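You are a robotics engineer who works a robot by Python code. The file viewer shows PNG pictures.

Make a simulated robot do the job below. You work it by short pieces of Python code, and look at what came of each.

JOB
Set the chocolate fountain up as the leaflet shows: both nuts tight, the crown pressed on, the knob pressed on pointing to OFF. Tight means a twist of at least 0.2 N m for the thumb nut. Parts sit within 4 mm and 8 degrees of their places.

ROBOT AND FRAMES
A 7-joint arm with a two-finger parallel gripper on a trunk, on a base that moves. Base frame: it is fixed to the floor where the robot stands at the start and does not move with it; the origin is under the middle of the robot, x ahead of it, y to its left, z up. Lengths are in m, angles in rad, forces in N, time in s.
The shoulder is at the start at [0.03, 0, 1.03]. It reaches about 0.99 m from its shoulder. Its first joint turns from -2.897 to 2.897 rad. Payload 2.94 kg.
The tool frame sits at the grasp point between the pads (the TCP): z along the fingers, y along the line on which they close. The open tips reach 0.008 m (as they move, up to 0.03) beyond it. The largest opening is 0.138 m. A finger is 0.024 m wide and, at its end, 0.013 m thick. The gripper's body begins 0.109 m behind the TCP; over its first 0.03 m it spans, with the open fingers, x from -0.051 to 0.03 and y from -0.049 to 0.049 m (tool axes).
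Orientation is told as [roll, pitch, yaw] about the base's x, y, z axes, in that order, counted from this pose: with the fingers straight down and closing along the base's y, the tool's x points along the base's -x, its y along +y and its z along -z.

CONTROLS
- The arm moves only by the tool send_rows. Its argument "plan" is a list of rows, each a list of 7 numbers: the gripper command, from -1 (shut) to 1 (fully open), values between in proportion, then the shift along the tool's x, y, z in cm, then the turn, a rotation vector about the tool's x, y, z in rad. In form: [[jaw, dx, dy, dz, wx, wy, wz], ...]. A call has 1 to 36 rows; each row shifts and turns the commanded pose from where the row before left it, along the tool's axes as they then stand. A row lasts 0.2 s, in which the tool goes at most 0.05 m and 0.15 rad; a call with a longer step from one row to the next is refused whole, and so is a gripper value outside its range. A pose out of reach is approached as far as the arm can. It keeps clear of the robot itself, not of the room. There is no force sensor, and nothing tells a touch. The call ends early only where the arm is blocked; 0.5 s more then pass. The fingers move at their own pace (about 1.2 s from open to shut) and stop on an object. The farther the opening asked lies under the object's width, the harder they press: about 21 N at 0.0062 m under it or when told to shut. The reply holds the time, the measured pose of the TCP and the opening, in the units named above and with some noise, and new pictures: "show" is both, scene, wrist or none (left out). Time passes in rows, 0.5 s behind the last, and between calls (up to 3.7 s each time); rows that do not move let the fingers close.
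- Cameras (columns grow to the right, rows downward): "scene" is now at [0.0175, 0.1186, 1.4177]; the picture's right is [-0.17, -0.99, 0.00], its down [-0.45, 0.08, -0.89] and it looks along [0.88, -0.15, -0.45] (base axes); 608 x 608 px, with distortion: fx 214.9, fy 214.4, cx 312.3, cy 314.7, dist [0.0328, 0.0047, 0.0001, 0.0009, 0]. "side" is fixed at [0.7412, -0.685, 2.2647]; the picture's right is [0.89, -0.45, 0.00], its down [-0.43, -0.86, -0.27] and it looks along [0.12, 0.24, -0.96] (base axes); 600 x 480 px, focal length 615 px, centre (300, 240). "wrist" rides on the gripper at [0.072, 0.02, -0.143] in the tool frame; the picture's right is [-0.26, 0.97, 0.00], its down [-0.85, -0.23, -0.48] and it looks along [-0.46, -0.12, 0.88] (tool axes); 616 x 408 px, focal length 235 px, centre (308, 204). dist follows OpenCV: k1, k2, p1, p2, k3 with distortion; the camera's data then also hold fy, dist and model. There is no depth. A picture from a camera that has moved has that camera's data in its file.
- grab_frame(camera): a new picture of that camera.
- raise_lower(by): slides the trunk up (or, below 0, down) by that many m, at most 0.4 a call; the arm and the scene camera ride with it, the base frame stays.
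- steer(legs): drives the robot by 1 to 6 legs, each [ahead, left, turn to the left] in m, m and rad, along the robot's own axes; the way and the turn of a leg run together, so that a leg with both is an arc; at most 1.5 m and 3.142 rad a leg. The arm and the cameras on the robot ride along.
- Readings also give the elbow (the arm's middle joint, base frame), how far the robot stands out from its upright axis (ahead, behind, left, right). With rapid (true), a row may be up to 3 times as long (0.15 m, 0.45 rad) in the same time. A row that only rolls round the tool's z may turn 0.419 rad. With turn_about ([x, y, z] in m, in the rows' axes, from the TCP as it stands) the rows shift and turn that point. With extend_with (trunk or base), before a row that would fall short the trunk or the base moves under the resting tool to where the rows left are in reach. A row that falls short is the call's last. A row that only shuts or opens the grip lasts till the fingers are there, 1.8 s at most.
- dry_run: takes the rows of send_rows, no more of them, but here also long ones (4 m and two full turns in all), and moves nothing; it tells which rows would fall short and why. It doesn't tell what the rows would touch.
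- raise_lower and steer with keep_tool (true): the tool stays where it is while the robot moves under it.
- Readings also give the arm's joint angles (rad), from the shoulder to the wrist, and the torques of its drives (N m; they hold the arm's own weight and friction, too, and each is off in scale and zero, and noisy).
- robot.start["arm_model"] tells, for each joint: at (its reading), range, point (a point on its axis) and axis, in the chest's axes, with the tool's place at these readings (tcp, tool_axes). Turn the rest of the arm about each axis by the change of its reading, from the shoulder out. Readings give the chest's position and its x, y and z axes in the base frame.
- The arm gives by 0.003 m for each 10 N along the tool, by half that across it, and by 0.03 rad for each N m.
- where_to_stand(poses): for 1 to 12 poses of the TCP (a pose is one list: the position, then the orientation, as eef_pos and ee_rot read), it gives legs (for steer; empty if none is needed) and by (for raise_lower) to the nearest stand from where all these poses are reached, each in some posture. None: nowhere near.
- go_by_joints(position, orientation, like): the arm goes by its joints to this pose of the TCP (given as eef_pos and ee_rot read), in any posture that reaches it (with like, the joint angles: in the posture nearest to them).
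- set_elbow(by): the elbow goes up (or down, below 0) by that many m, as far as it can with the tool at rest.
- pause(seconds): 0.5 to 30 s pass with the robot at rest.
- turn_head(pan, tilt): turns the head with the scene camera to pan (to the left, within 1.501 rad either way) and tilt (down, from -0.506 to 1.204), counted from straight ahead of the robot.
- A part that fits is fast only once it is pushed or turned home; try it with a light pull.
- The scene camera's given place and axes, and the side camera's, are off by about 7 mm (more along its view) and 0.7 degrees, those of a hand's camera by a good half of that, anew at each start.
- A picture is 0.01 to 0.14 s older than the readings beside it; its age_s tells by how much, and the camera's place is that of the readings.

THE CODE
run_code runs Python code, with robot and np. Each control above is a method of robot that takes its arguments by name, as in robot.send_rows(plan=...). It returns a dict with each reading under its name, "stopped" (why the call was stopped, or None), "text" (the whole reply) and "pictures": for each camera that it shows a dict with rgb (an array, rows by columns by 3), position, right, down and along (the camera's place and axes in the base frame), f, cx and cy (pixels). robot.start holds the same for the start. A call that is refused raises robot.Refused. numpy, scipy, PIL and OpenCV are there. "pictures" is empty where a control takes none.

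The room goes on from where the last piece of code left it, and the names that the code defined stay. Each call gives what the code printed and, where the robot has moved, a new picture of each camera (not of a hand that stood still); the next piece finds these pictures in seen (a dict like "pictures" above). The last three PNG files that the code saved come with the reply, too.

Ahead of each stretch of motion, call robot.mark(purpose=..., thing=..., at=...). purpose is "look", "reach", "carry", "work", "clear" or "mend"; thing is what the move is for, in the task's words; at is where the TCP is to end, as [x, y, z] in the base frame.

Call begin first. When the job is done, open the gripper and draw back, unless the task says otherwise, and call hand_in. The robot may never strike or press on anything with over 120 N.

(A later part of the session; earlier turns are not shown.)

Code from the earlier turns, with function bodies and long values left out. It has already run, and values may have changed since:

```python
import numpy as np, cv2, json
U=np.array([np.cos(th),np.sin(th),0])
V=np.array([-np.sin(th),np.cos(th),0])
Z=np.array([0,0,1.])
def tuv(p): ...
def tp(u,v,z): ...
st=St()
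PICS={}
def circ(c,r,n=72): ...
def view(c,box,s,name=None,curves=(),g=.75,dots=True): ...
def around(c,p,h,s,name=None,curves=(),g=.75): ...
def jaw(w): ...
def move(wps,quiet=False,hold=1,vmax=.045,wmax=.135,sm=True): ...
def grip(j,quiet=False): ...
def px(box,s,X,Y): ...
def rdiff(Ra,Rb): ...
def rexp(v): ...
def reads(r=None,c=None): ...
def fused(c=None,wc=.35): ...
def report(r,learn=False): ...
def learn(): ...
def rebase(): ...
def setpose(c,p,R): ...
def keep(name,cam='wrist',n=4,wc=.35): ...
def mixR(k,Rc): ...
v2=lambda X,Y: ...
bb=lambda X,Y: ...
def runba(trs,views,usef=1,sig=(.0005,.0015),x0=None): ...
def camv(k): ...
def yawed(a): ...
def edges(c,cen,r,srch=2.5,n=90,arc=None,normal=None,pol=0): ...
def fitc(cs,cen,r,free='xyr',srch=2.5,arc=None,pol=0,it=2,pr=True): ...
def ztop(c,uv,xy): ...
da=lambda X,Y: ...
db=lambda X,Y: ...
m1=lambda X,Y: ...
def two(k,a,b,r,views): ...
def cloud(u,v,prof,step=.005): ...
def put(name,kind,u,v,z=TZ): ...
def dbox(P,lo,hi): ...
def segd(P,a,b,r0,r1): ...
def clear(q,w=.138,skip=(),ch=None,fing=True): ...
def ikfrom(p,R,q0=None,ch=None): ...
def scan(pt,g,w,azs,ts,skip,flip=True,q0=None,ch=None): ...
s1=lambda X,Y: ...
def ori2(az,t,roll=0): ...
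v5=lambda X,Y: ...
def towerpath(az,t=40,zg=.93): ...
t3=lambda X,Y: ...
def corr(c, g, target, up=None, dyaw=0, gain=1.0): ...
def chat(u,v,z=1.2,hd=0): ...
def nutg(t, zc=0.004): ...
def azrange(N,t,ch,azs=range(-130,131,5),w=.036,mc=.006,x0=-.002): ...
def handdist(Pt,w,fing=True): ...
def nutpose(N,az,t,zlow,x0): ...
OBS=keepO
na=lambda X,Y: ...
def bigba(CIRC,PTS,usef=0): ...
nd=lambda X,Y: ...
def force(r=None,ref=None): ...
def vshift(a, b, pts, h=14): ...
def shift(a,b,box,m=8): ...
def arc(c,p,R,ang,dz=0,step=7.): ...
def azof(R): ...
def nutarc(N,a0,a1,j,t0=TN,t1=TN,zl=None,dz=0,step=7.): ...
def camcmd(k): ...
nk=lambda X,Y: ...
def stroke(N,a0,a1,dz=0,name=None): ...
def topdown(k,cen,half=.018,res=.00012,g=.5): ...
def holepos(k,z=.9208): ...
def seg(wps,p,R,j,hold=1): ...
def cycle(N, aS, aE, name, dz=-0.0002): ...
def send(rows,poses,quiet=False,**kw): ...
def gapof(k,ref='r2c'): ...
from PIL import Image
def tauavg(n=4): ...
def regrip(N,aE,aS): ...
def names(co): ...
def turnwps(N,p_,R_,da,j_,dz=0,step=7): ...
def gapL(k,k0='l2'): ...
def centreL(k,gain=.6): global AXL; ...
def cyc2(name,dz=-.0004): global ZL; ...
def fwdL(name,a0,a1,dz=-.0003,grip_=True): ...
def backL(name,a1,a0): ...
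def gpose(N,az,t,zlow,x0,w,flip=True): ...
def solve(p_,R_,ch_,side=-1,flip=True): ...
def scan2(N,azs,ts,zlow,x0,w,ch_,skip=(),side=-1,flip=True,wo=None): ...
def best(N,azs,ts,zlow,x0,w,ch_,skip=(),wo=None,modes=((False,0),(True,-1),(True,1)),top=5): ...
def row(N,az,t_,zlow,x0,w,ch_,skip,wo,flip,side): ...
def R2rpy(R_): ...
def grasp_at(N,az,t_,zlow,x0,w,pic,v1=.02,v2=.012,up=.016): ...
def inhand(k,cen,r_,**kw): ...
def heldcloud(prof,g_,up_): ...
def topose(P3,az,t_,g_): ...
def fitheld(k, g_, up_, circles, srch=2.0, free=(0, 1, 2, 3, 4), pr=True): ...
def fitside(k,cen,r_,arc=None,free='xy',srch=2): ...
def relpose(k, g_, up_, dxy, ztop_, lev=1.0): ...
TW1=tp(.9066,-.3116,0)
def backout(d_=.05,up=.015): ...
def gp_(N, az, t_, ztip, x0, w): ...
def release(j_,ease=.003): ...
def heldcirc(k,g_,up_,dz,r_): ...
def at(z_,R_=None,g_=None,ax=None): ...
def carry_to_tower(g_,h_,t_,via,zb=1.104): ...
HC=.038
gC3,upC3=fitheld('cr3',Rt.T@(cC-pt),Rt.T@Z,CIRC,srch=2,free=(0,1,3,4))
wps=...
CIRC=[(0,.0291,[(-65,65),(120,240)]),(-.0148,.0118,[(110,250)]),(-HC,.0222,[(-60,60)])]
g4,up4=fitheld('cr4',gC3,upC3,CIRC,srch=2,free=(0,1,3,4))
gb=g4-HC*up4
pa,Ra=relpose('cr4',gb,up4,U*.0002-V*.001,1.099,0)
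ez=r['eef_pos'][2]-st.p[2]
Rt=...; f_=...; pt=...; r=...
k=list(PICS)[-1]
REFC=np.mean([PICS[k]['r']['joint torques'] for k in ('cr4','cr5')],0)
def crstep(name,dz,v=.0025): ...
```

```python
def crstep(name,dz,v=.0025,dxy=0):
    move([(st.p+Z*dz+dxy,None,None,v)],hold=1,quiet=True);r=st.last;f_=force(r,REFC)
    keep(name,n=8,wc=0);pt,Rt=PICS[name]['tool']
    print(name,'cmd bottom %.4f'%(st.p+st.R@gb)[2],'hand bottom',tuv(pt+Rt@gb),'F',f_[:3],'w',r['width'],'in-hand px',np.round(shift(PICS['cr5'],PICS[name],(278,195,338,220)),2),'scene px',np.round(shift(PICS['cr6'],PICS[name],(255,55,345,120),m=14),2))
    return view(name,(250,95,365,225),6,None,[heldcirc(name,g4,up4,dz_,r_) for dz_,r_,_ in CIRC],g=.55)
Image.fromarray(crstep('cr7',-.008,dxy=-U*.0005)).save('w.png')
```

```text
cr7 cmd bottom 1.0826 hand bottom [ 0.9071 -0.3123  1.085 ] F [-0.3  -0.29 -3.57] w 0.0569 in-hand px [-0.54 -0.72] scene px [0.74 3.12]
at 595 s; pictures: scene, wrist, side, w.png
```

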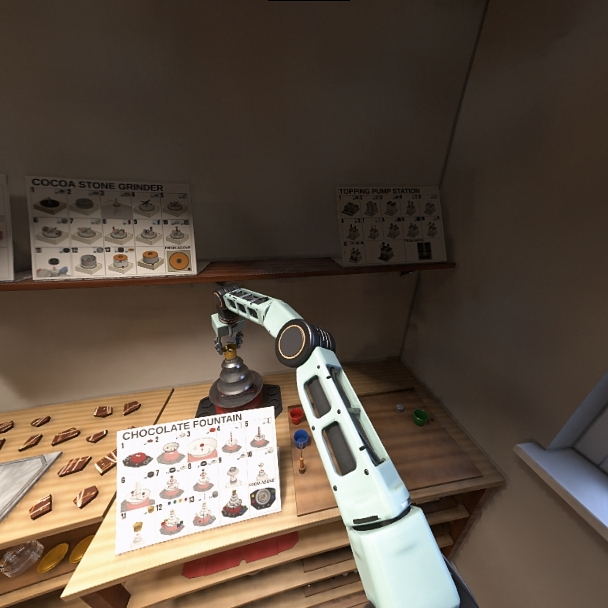

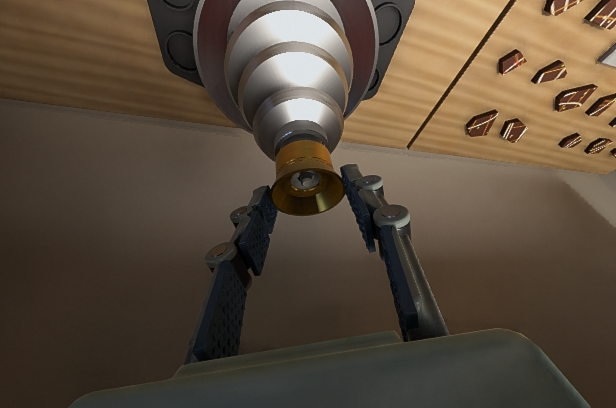

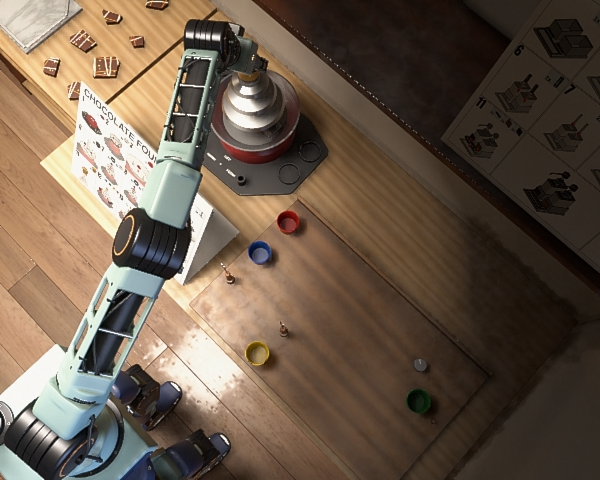

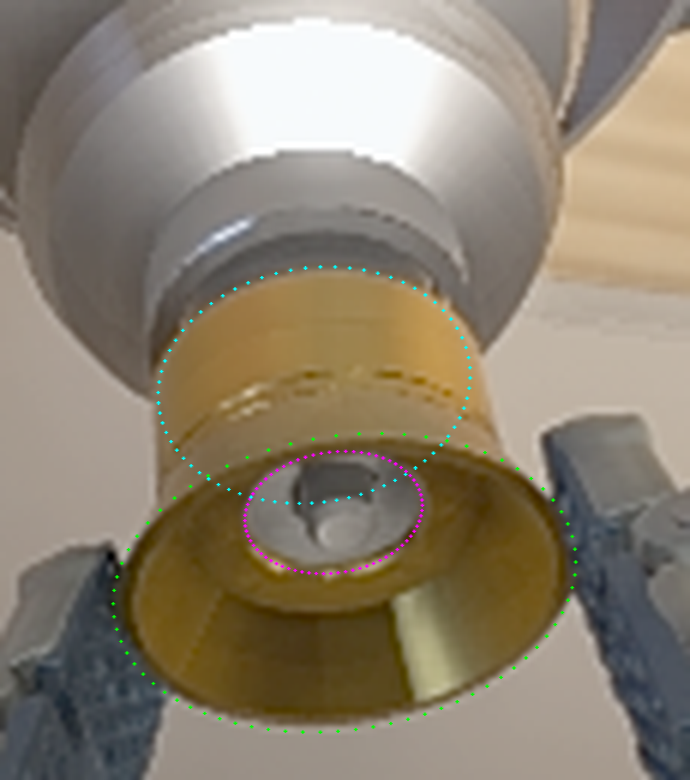

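```python
i1=crstep('cr8',-.006,v=.002)
Image.fromarray(np.hstack([view('cr7',(250,95,365,225),6,None,g=.55),view('cr8',(250,95,365,225),6,None,g=.55)])).save('w.png')
```

```text
cr8 cmd bottom 1.0766 hand bottom [ 0.9053 -0.3123  1.0845] F [ 1.18 -0.29 -8.89] w 0.0569 in-hand px [-0.24 -0.32] scene px [0.76 4.35]
at 596 s; pictures: scene, wrist, side, w.png
```

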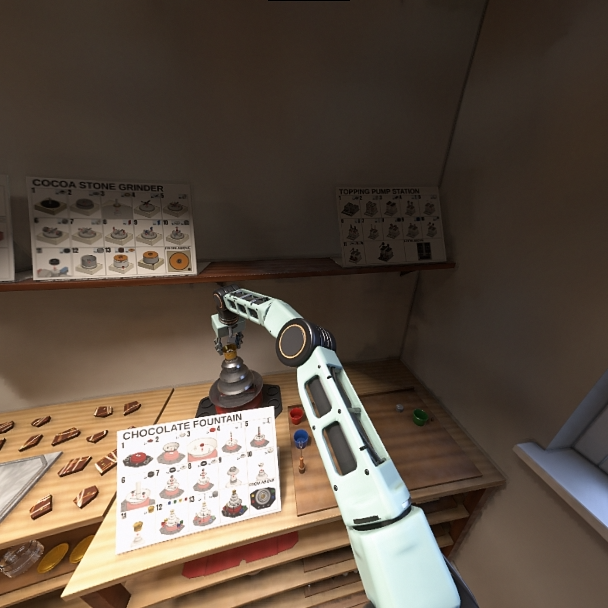

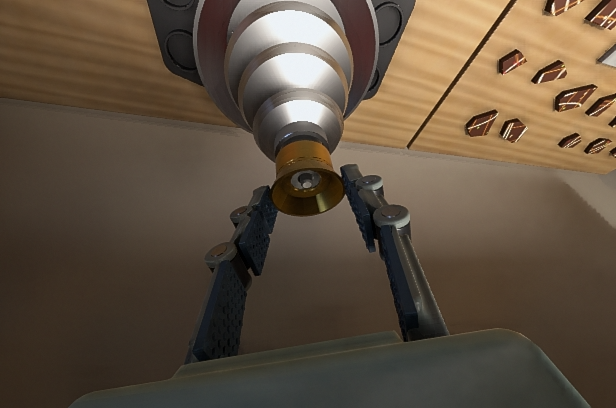

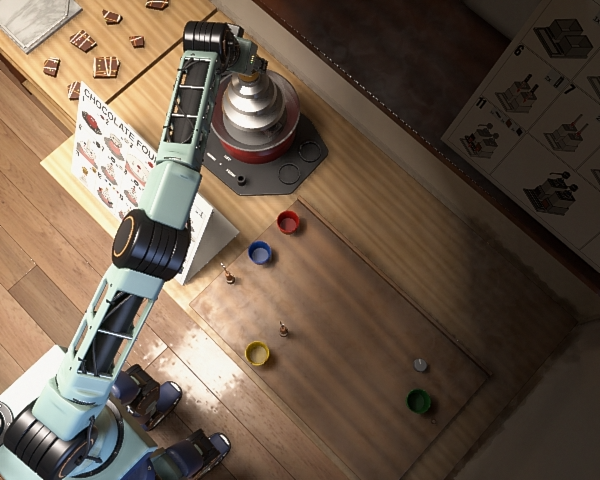

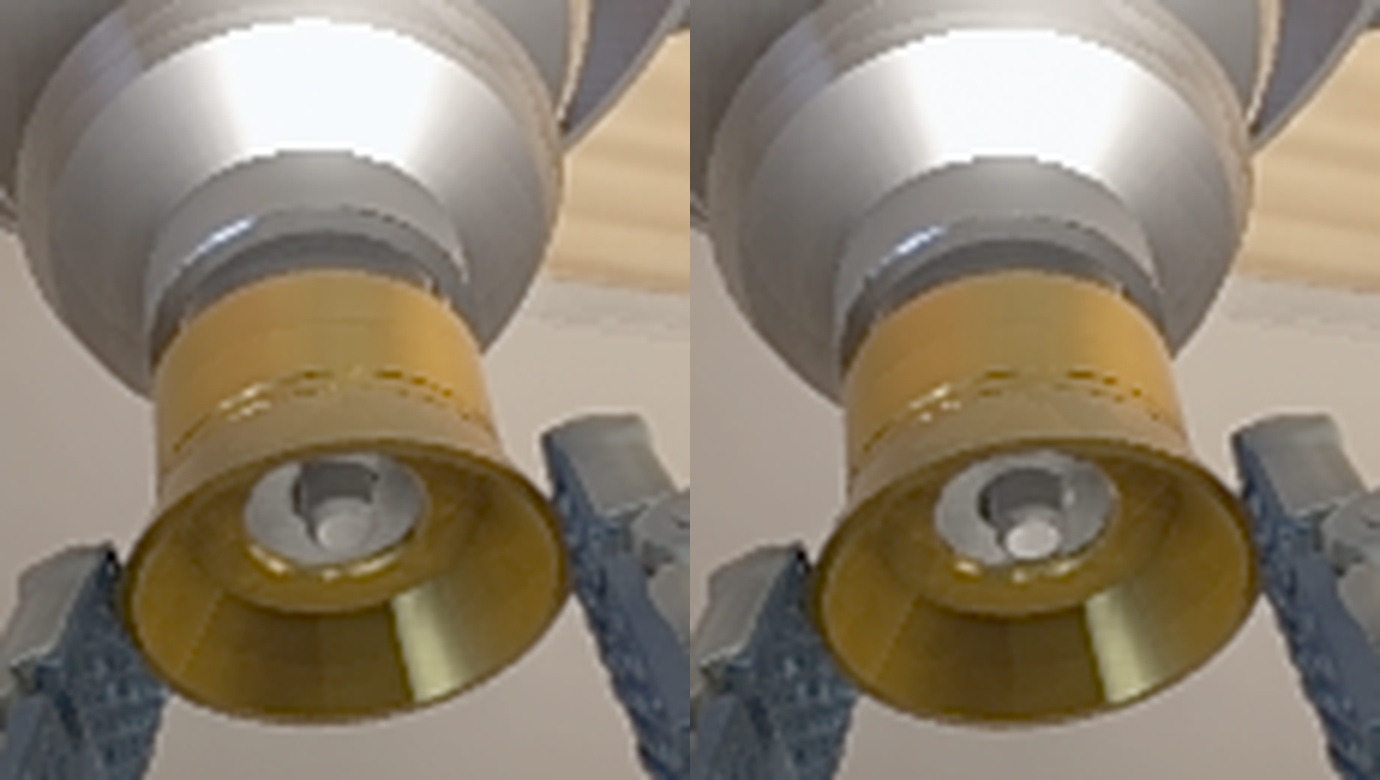

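```python
i1=crstep('cr9',-.0055,v=.002)
print('pin px',shift(PICS['cr8'],PICS['cr9'],(298,174,316,190)),'crown px',shift(PICS['cr8'],PICS['cr9'],(278,195,338,220)))
Image.fromarray(np.hstack([view('cr8',(265,120,350,225),8,None,g=.55),view('cr9',(265,120,350,225),8,None,g=.55)])).save('w.png')
```

```text
cr9 cmd bottom 1.0711 hand bottom [ 0.9058 -0.3132  1.0833] F [  1.66   0.3  -13.8 ] w 0.0568 in-hand px [-0.16  0.87] scene px [0.81 4.73]
pin px [0.1083 1.1051] crown px [0.0708 1.1685]
at 597 s; pictures: scene, wrist, side, w.png
```

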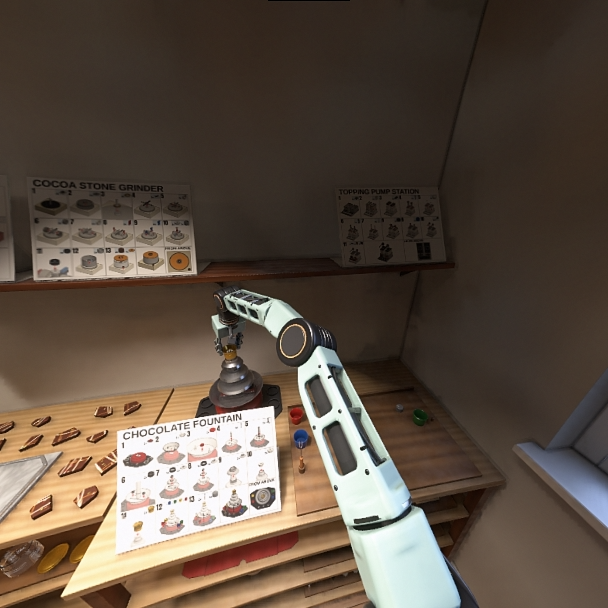

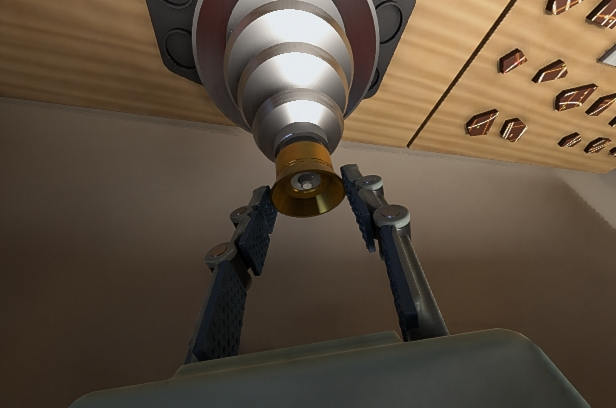

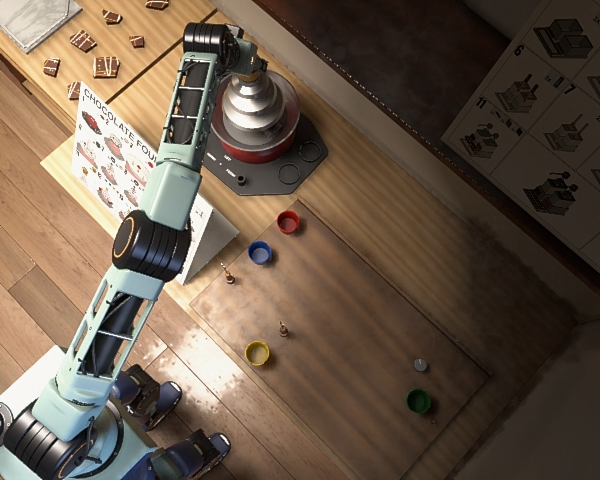

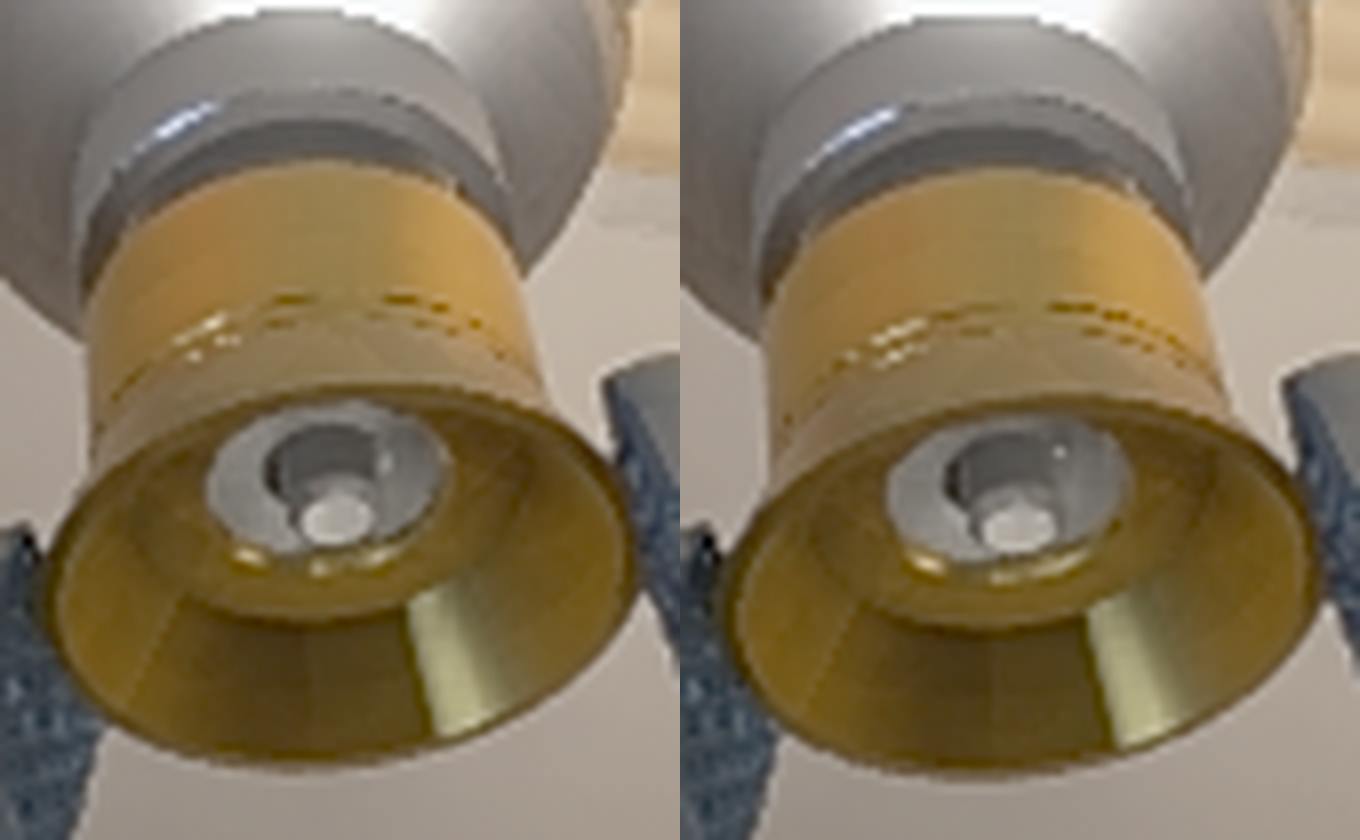

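```python
i1=crstep('cr10',.0165,v=.004)
print('pin px',shift(PICS['cr9'],PICS['cr10'],(298,175,316,191)),'crown px',shift(PICS['cr9'],PICS['cr10'],(278,196,338,221)))
Image.fromarray(np.hstack([view('cr9',(265,120,350,225),8,None,g=.55),view('cr10',(265,120,350,225),8,None,g=.55)])).save('w.png')
```

```text
cr10 cmd bottom 1.0876 hand bottom [ 0.9075 -0.3123  1.0882] F [-0.41 -1.06  0.4 ] w 0.0568 in-hand px [-0.05  1.08] scene px [0.01 0.89]
pin px [-0.6999 -5.6718] crown px [0.1028 0.2415]
at 599 s; pictures: scene, wrist, side, w.png
```

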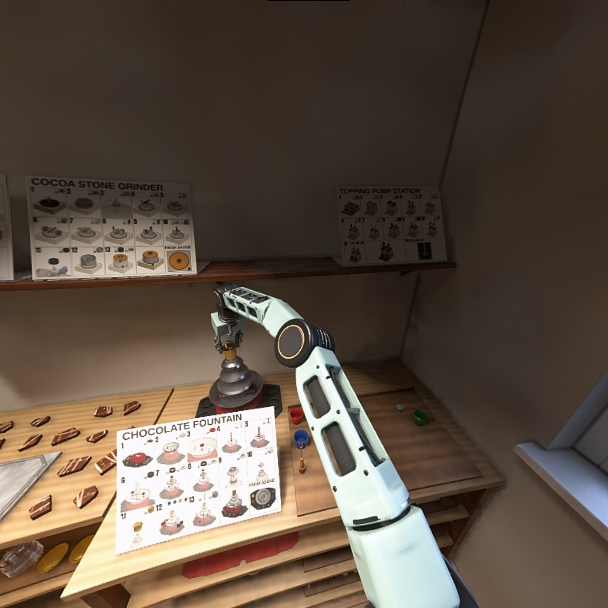

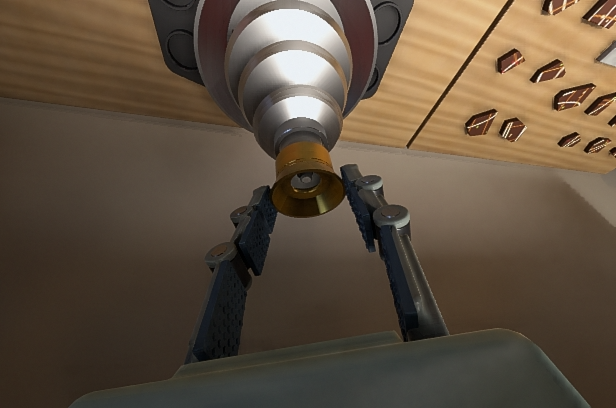

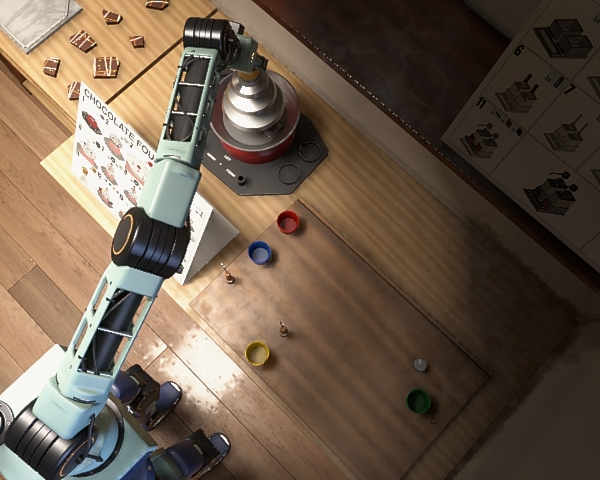

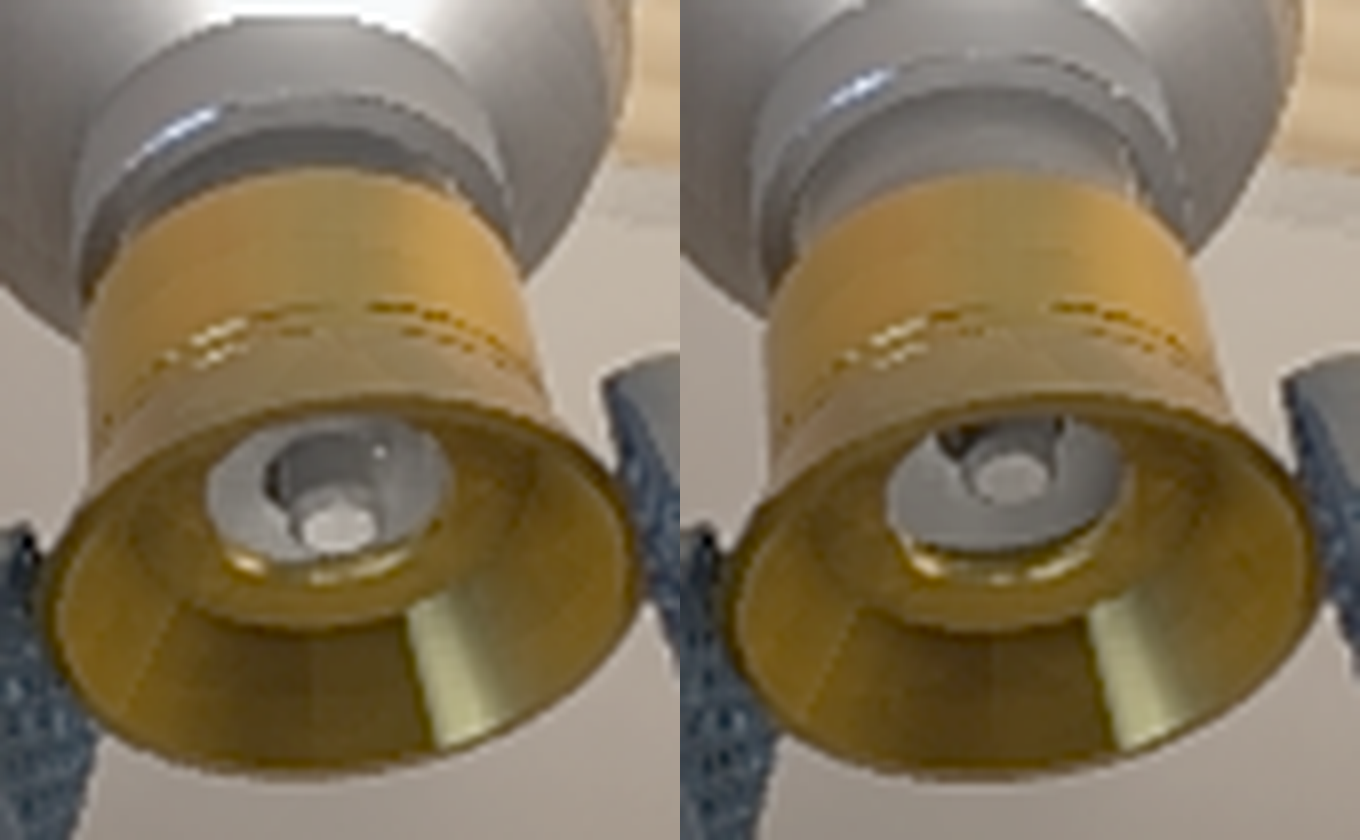

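```python
def gapC(name):
    a=shift(PICS['cr9'],PICS[name],(298,175,316,191));b_=shift(PICS['cr9'],PICS[name],(278,196,338,221));c_=shift(PICS['cr9'],PICS[name],(278,112,332,136))
    return 'crown above bottom by pin %.2f px, by collar %.2f px, crown in hand %.2f px'%(b_[1]-a[1],b_[1]-c_[1],b_[1])
def crto(name,zb,v=.002):
    move([(st.p+Z*(zb-(st.p+st.R@gb)[2]),None,None,v)],hold=0,quiet=True);r=st.last;f_=force(r,REFC);keep(name,n=6,wc=0);pt,Rt=PICS[name]['tool']
    print(name,'cmd %.4f hand %.4f'%(zb,(pt+Rt@gb)[2]),'F',f_[:3],gapC(name))
for k in ('cr7','cr8','cr10'): print(k,gapC(k))
robot.mark(purpose='mend',thing='crown',at=[float(x) for x in st.p-Z*.006])
z0=(st.p+st.R@gb)[2];p_=st.p.copy()
move([(p_+Z*(1.107-z0),None,None,.006)],hold=1,quiet=True)
move([(p_+Z*(1.086-z0),None,None,.004)],hold=0,quiet=True);keep('cs0',n=6,wc=0);print(force(st.last,REFC)[:3],gapC('cs0'))
robot.mark(purpose='work',thing='crown',at=[float(x) for x in st.p-Z*.004])
for i,zb in enumerate((1.0815,1.0795,1.0775,1.0755)): crto('cs%d'%(i+1),zb)
```

```text
cr7 crown above bottom by pin 0.32 px, by collar 0.35 px, crown in hand -1.52 px
cr8 crown above bottom by pin -0.05 px, by collar -0.51 px, crown in hand -1.16 px
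cr10 crown above bottom by pin 5.91 px, by collar 4.67 px, crown in hand 0.24 px
[ 0.26  1.25 -0.46] crown above bottom by pin 4.39 px, by collar 2.97 px, crown in hand 0.24 px
cs1 cmd 1.0815 hand 1.0845 F [-0.5  -0.08 -2.24] crown above bottom by pin 0.85 px, by collar 0.16 px, crown in hand 0.25 px
cs2 cmd 1.0795 hand 1.0824 F [ 1.44 -0.14 -3.24] crown above bottom by pin -0.00 px, by collar -0.67 px, crown in hand 0.30 px
cs3 cmd 1.0775 hand 1.0822 F [-2.45 -2.57 -7.12] crown above bottom by pin 0.00 px, by collar -0.67 px, crown in hand 0.26 px
cs4 cmd 1.0755 hand 1.0820 F [-1.46 -1.7  -8.12] crown above bottom by pin 0.05 px, by collar -0.54 px, crown in hand 0.24 px
at 607 s; pictures: scene, wrist, side
```

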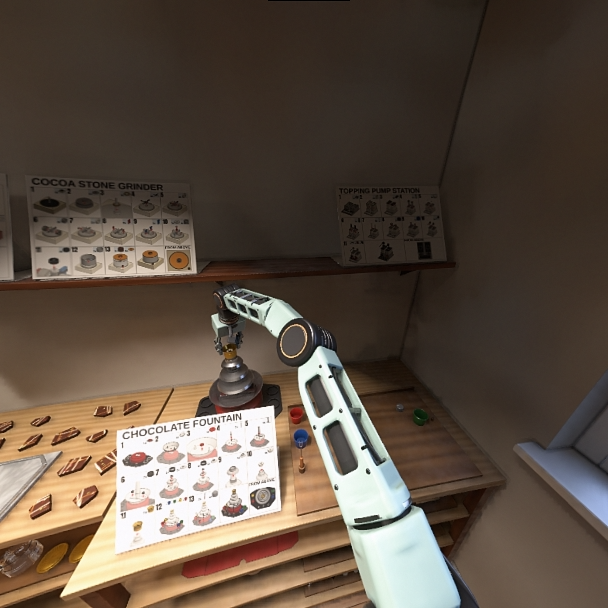

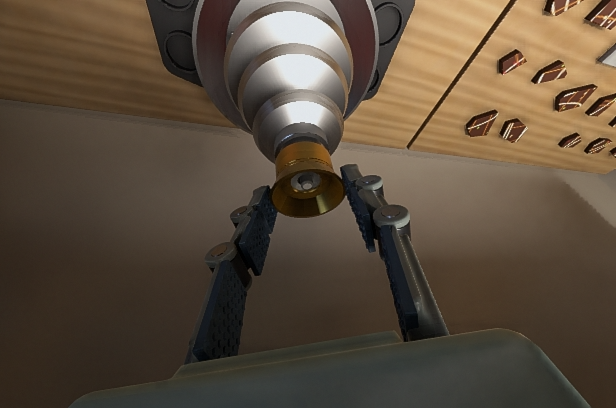

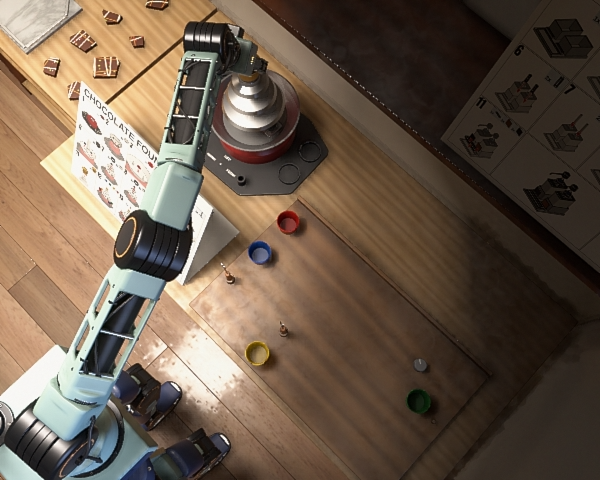

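```python
import time
print(st.p,tuv(st.p),st.j)
print({k:(type(v).__name__) for k,v in OBS.items()} if isinstance(OBS,dict) else OBS)
```

```text
[ 0.9527 -0.004   1.1299] [ 0.8985 -0.3166  1.1299] -1
{'red': 'ndarray', 'blue': 'ndarray', 'yellow': 'ndarray', 'green': 'ndarray', 'fork1': 'ndarray', 'fork2': 'ndarray', 'knob': 'ndarray', 'bowl': 'ndarray', 'motor': 'ndarray', 'studL': 'ndarray', 'studR': 'ndarray', 'holdL': 'ndarray', 'holdR': 'ndarray', 'tower': 'ndarray', 'flange': 'ndarray', 'rim': 'ndarray', 'nut1': 'ndarray', 'nut2': 'ndarray', 'tierLf': 'ndarray', 'ring1f': 'ndarray', 'tierMf': 'ndarray', 'ring2f': 'ndarray', 'tierSf': 'ndarray', 'capf': 'ndarray'}
at 607 s; pictures: none, as the robot has not moved
```

```python
keep('cx0',n=6,wc=0)
print(gapC('cx0'),force(st.last,REFC))
view('cx0',(208,60,408,260),4,'a.png')
c=keep('cxs','scene',n=4)
around('cxs',tp(.9066,-.3116,1.07),50,8,'b.png')
print(list(PICS.keys())[-30:])
view('cx0',(0,0,616,408),1.5,'c.png');
```

```text
crown above bottom by pin 0.06 px, by collar -0.54 px, crown in hand 0.24 px [-1.46 -1.7  -8.12 -0.01  0.15  0.01]
box (np.int64(183), np.int64(307)) s 8
['ts2', 'ts3', 'ts4', 'ts5', 'ts6', 'ts7', 'wc1', 'wc2', 'wc3', 'wc4', 'wc5', 'wc6', 'wc7', 'cr1', 'cr2', 'cr3', 'cr4', 'cr5', 'cr6', 'cr7', 'cr8', 'cr9', 'cr10', 'cs0', 'cs1', 'cs2', 'cs3', 'cs4', 'cx0', 'cxs']
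at 607 s; pictures: a.png, b.png, c.png
```

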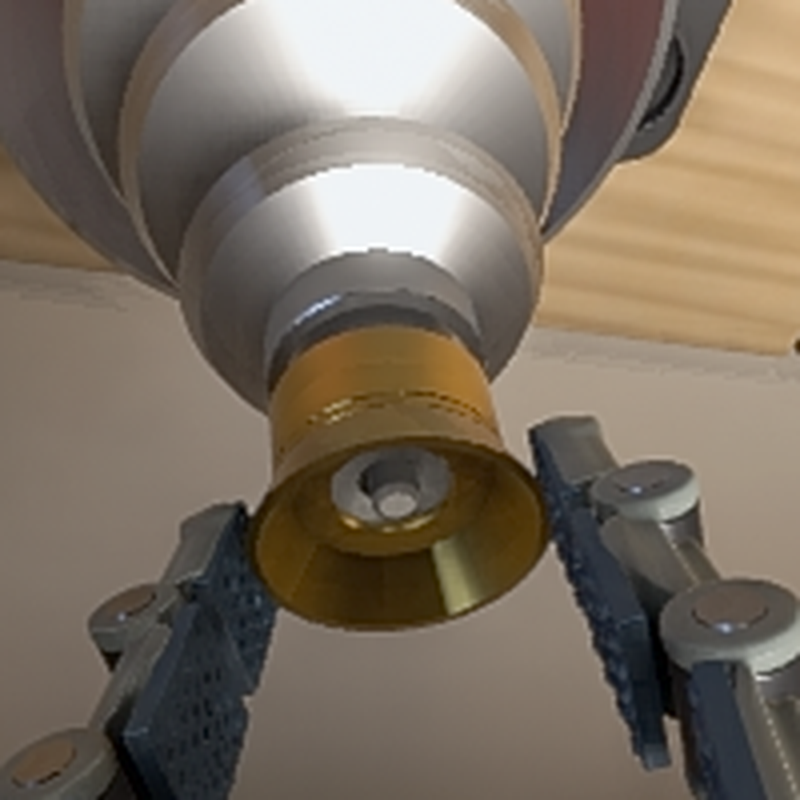

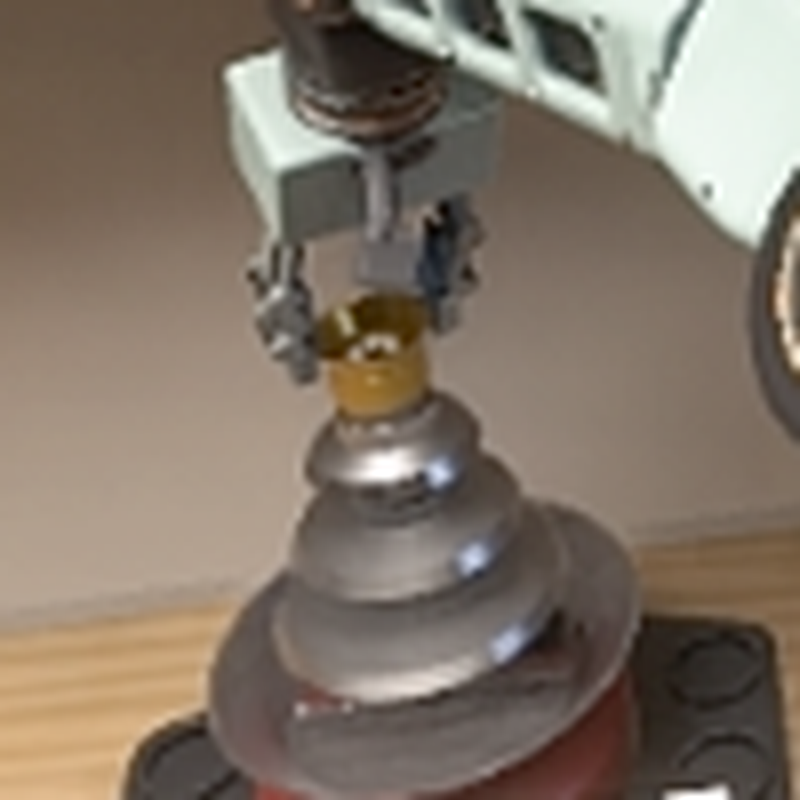

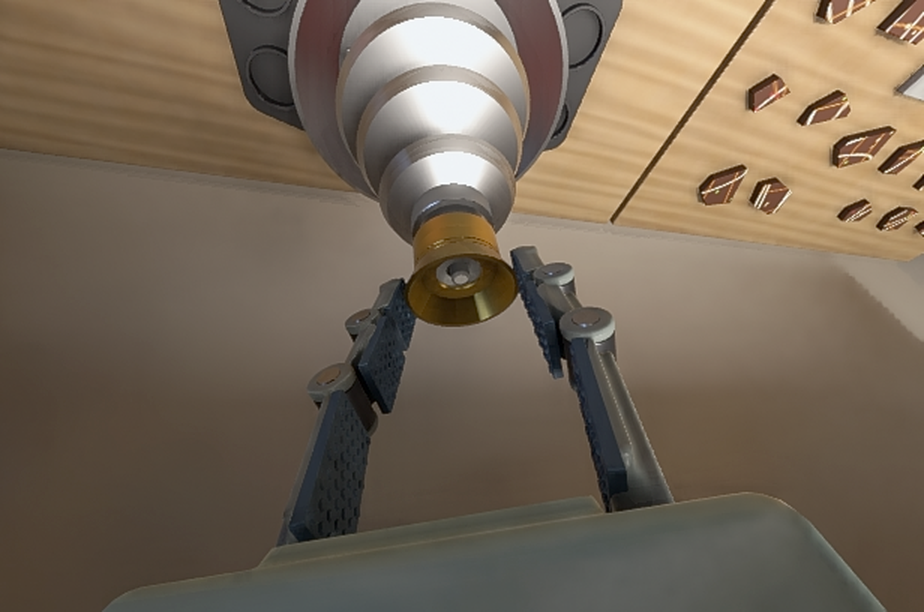

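```python
c=PICS['leafB'];print(c['rgb'].shape)
view('leafB',(0,0,c['rgb'].shape[1],c['rgb'].shape[0]),2.2,'a.png',g=1);
```

```text
(408, 616, 3)
at 607 s; pictures: a.png
```

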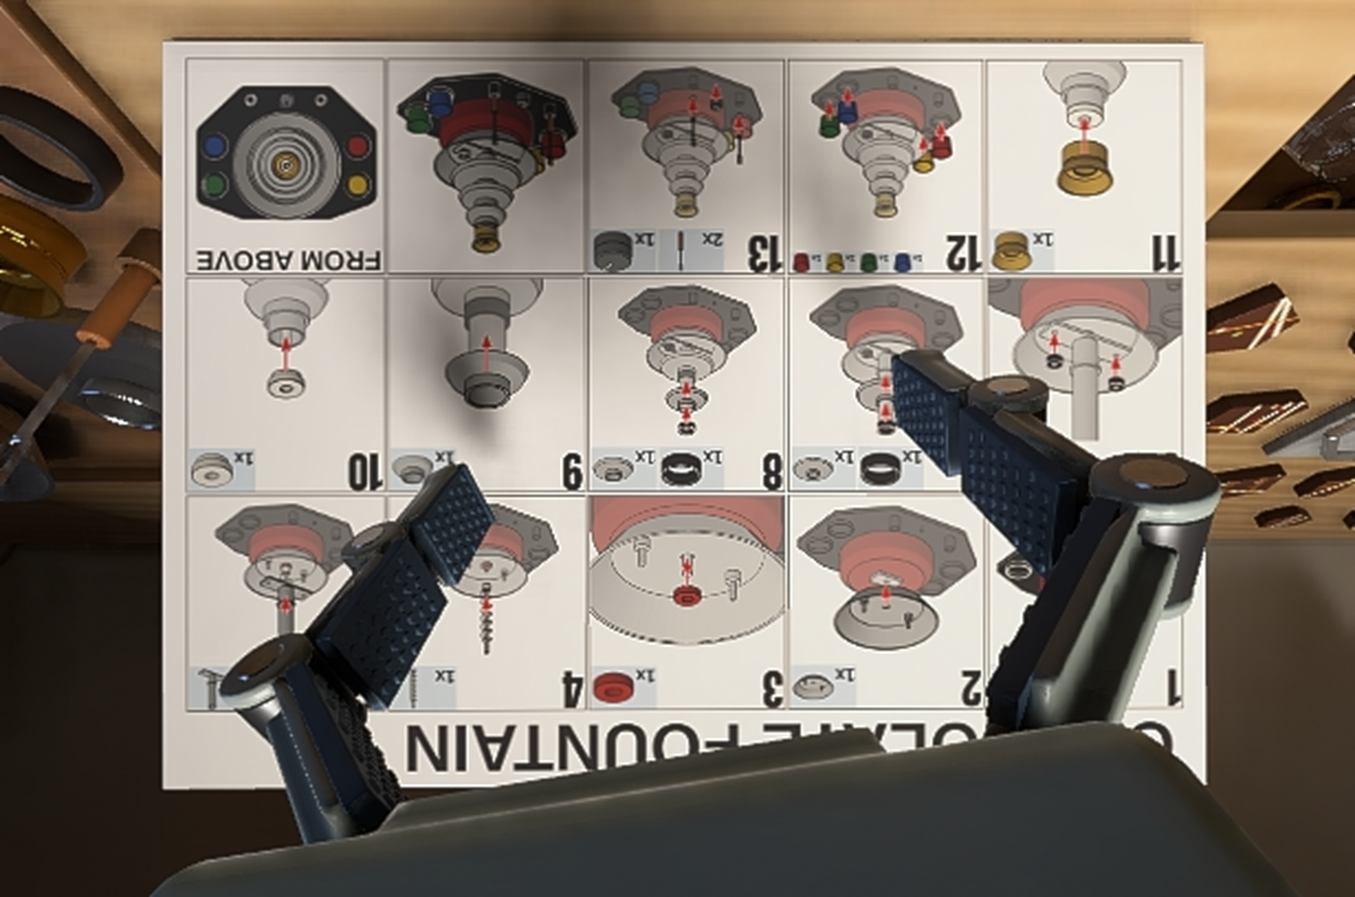

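```python
im=view('leafB',(175,25,360,125),8,None,g=.8)
Image.fromarray(im[::-1,::-1]).save('a.png')
im=view('leafB',(355,25,540,125),8,None,g=1)
Image.fromarray(im[::-1,::-1]).save('b.png')
im=view('leafB',(82,25,178,125),9,None,g=1)
Image.fromarray(im[::-1,::-1]).save('c.png')
```

```text
at 607 s; pictures: a.png, b.png, c.png
```

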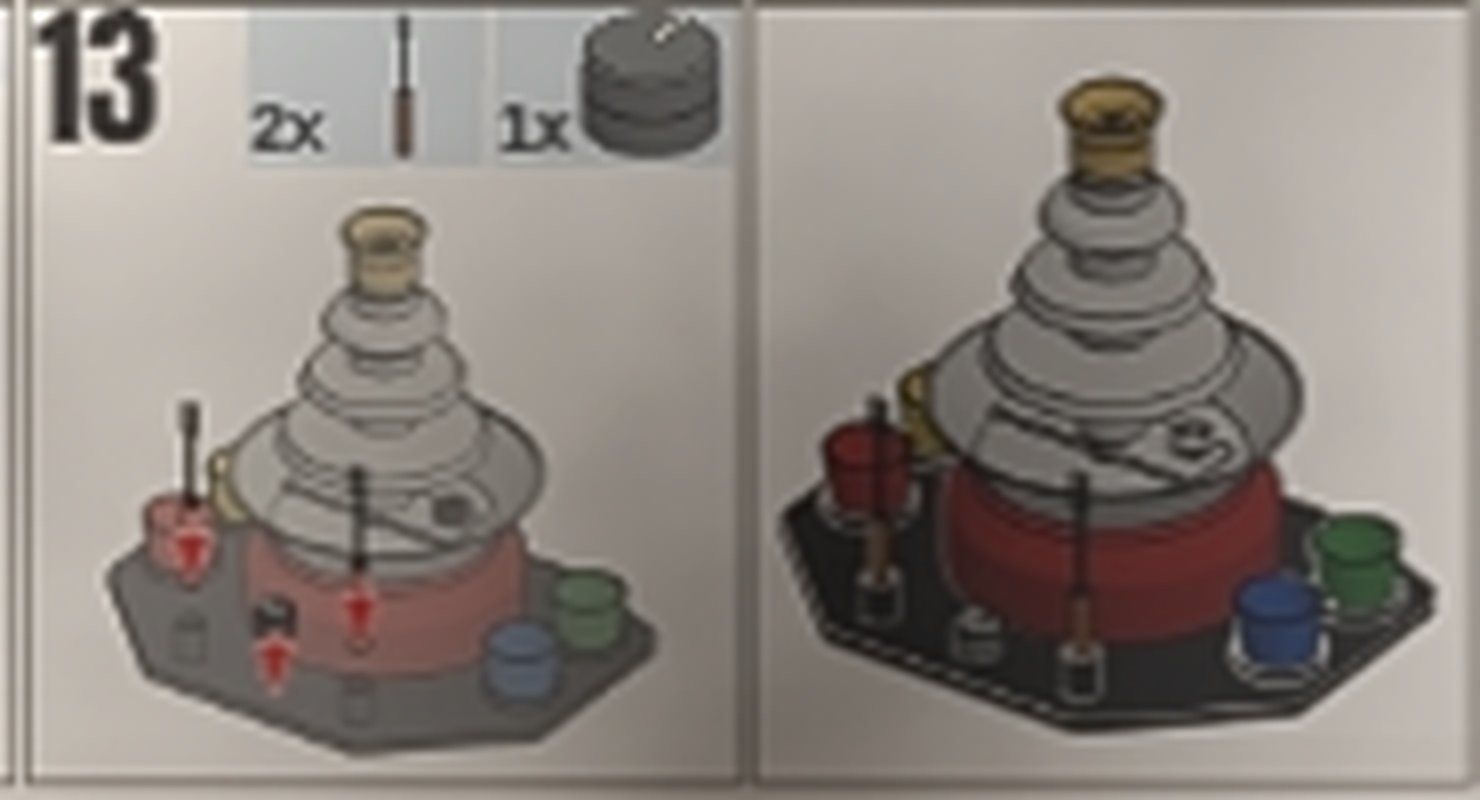

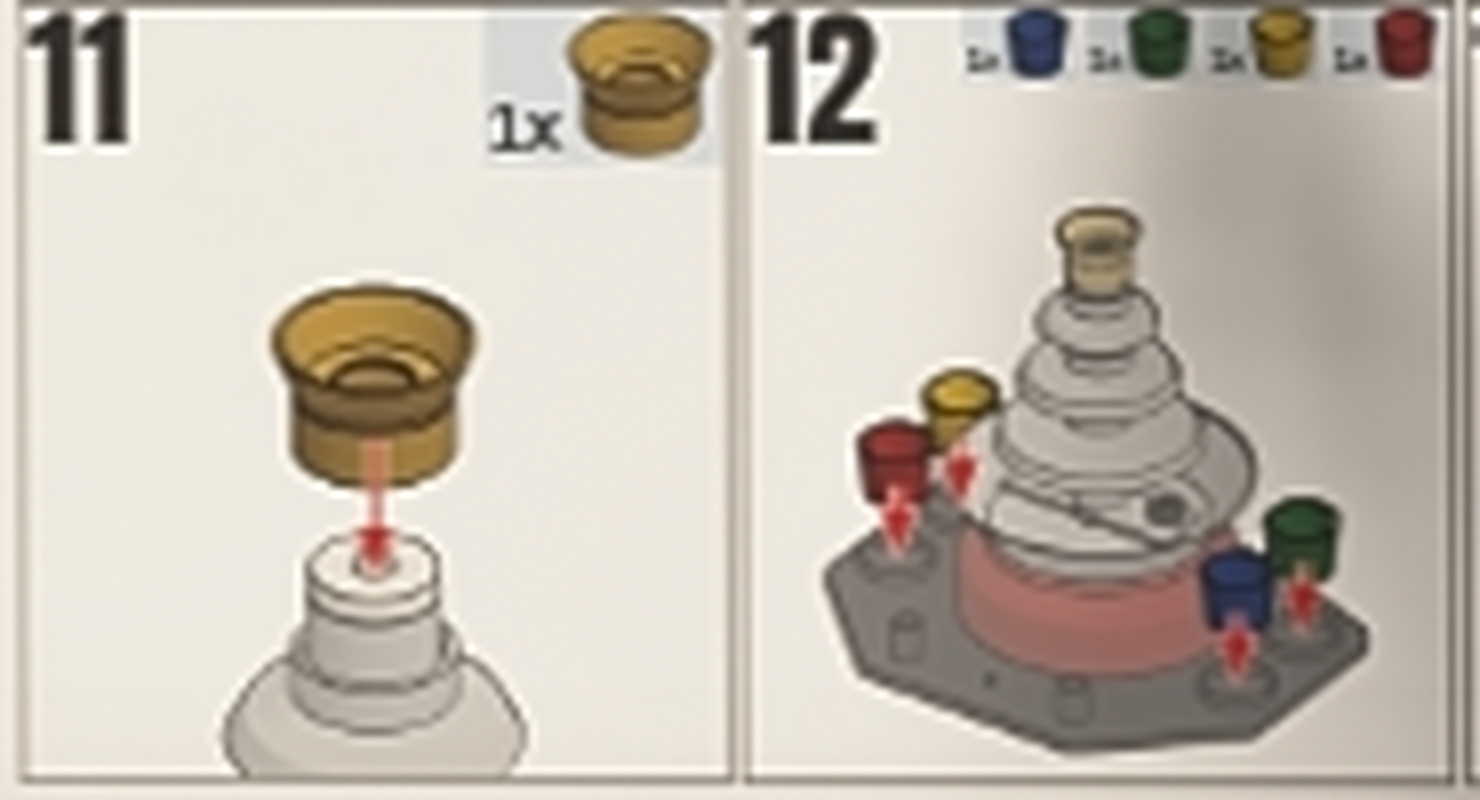

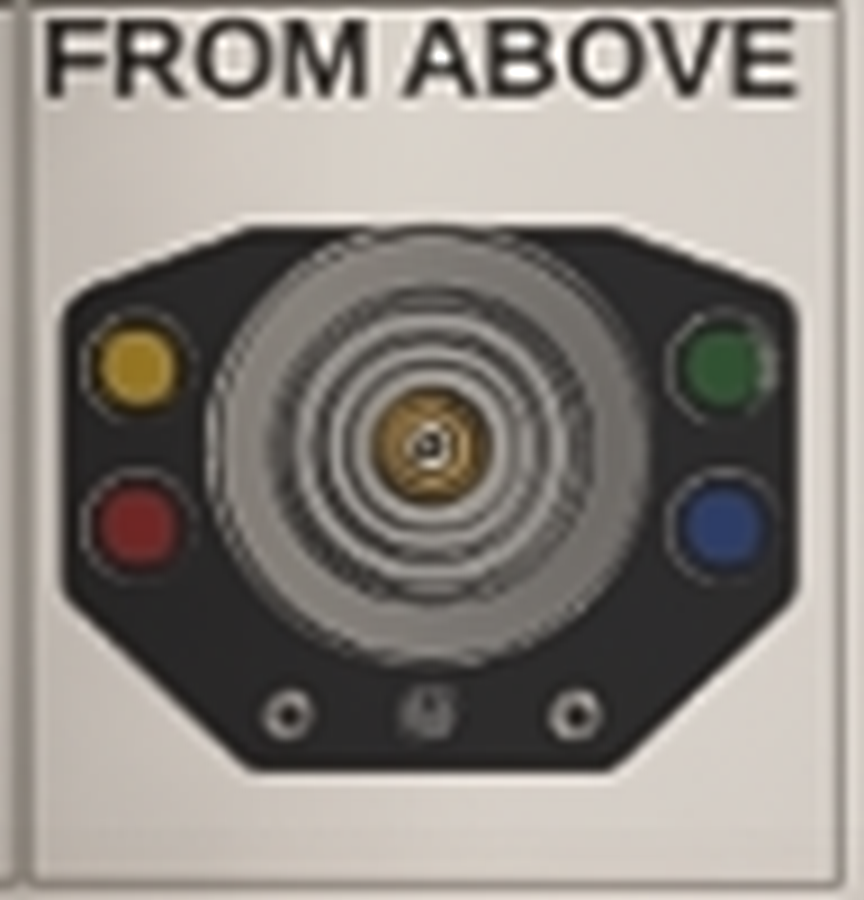

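```python
robot.mark(purpose='work',thing='crown',at=[float(x) for x in st.p-Z*.004])
crto('cs5',1.0715,v=.002)
crto('cs6',1.0815,v=.003)
```

```text
cs5 cmd 1.0715 hand 1.0821 F [ -1.45  -1.41 -11.14] crown above bottom by pin -0.01 px, by collar -0.39 px, crown in hand 0.15 px
cs6 cmd 1.0815 hand 1.0822 F [-0.2  -0.31 -0.7 ] crown above bottom by pin -0.04 px, by collar -0.59 px, crown in hand 0.41 px
at 609 s; pictures: scene, wrist, side
```

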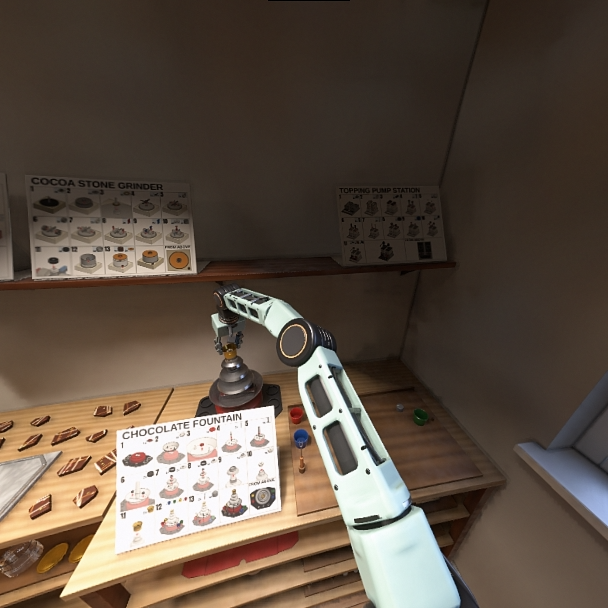

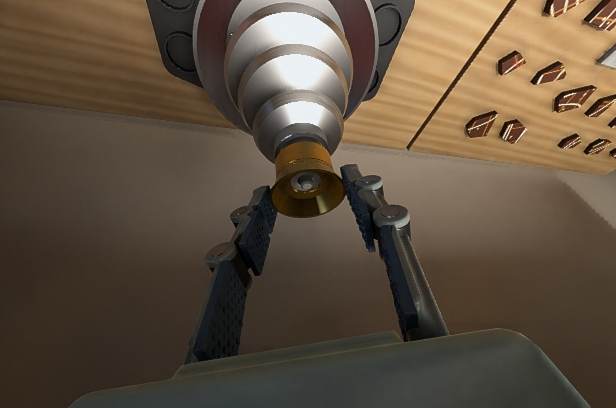

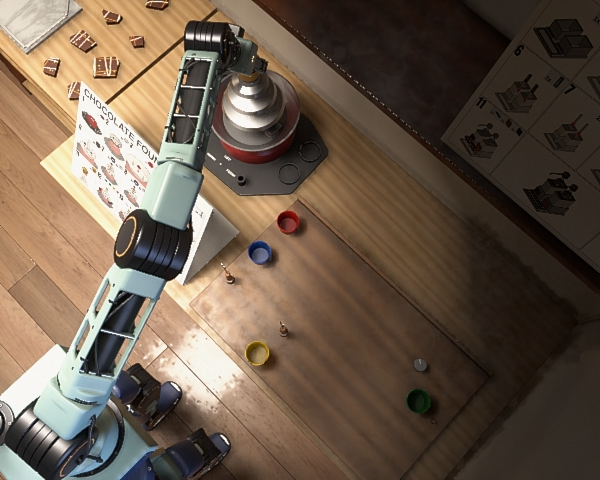

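```python
robot.mark(purpose='work',thing='crown',at=[float(x) for x in st.p+Z*.003])
crto('cs7',1.0843,v=.0015)
```

```text
cs7 cmd 1.0843 hand 1.0821 F [1.62 1.11 4.83] crown above bottom by pin 0.09 px, by collar -0.64 px, crown in hand 0.53 px
at 610 s; pictures: scene, wrist, side
```

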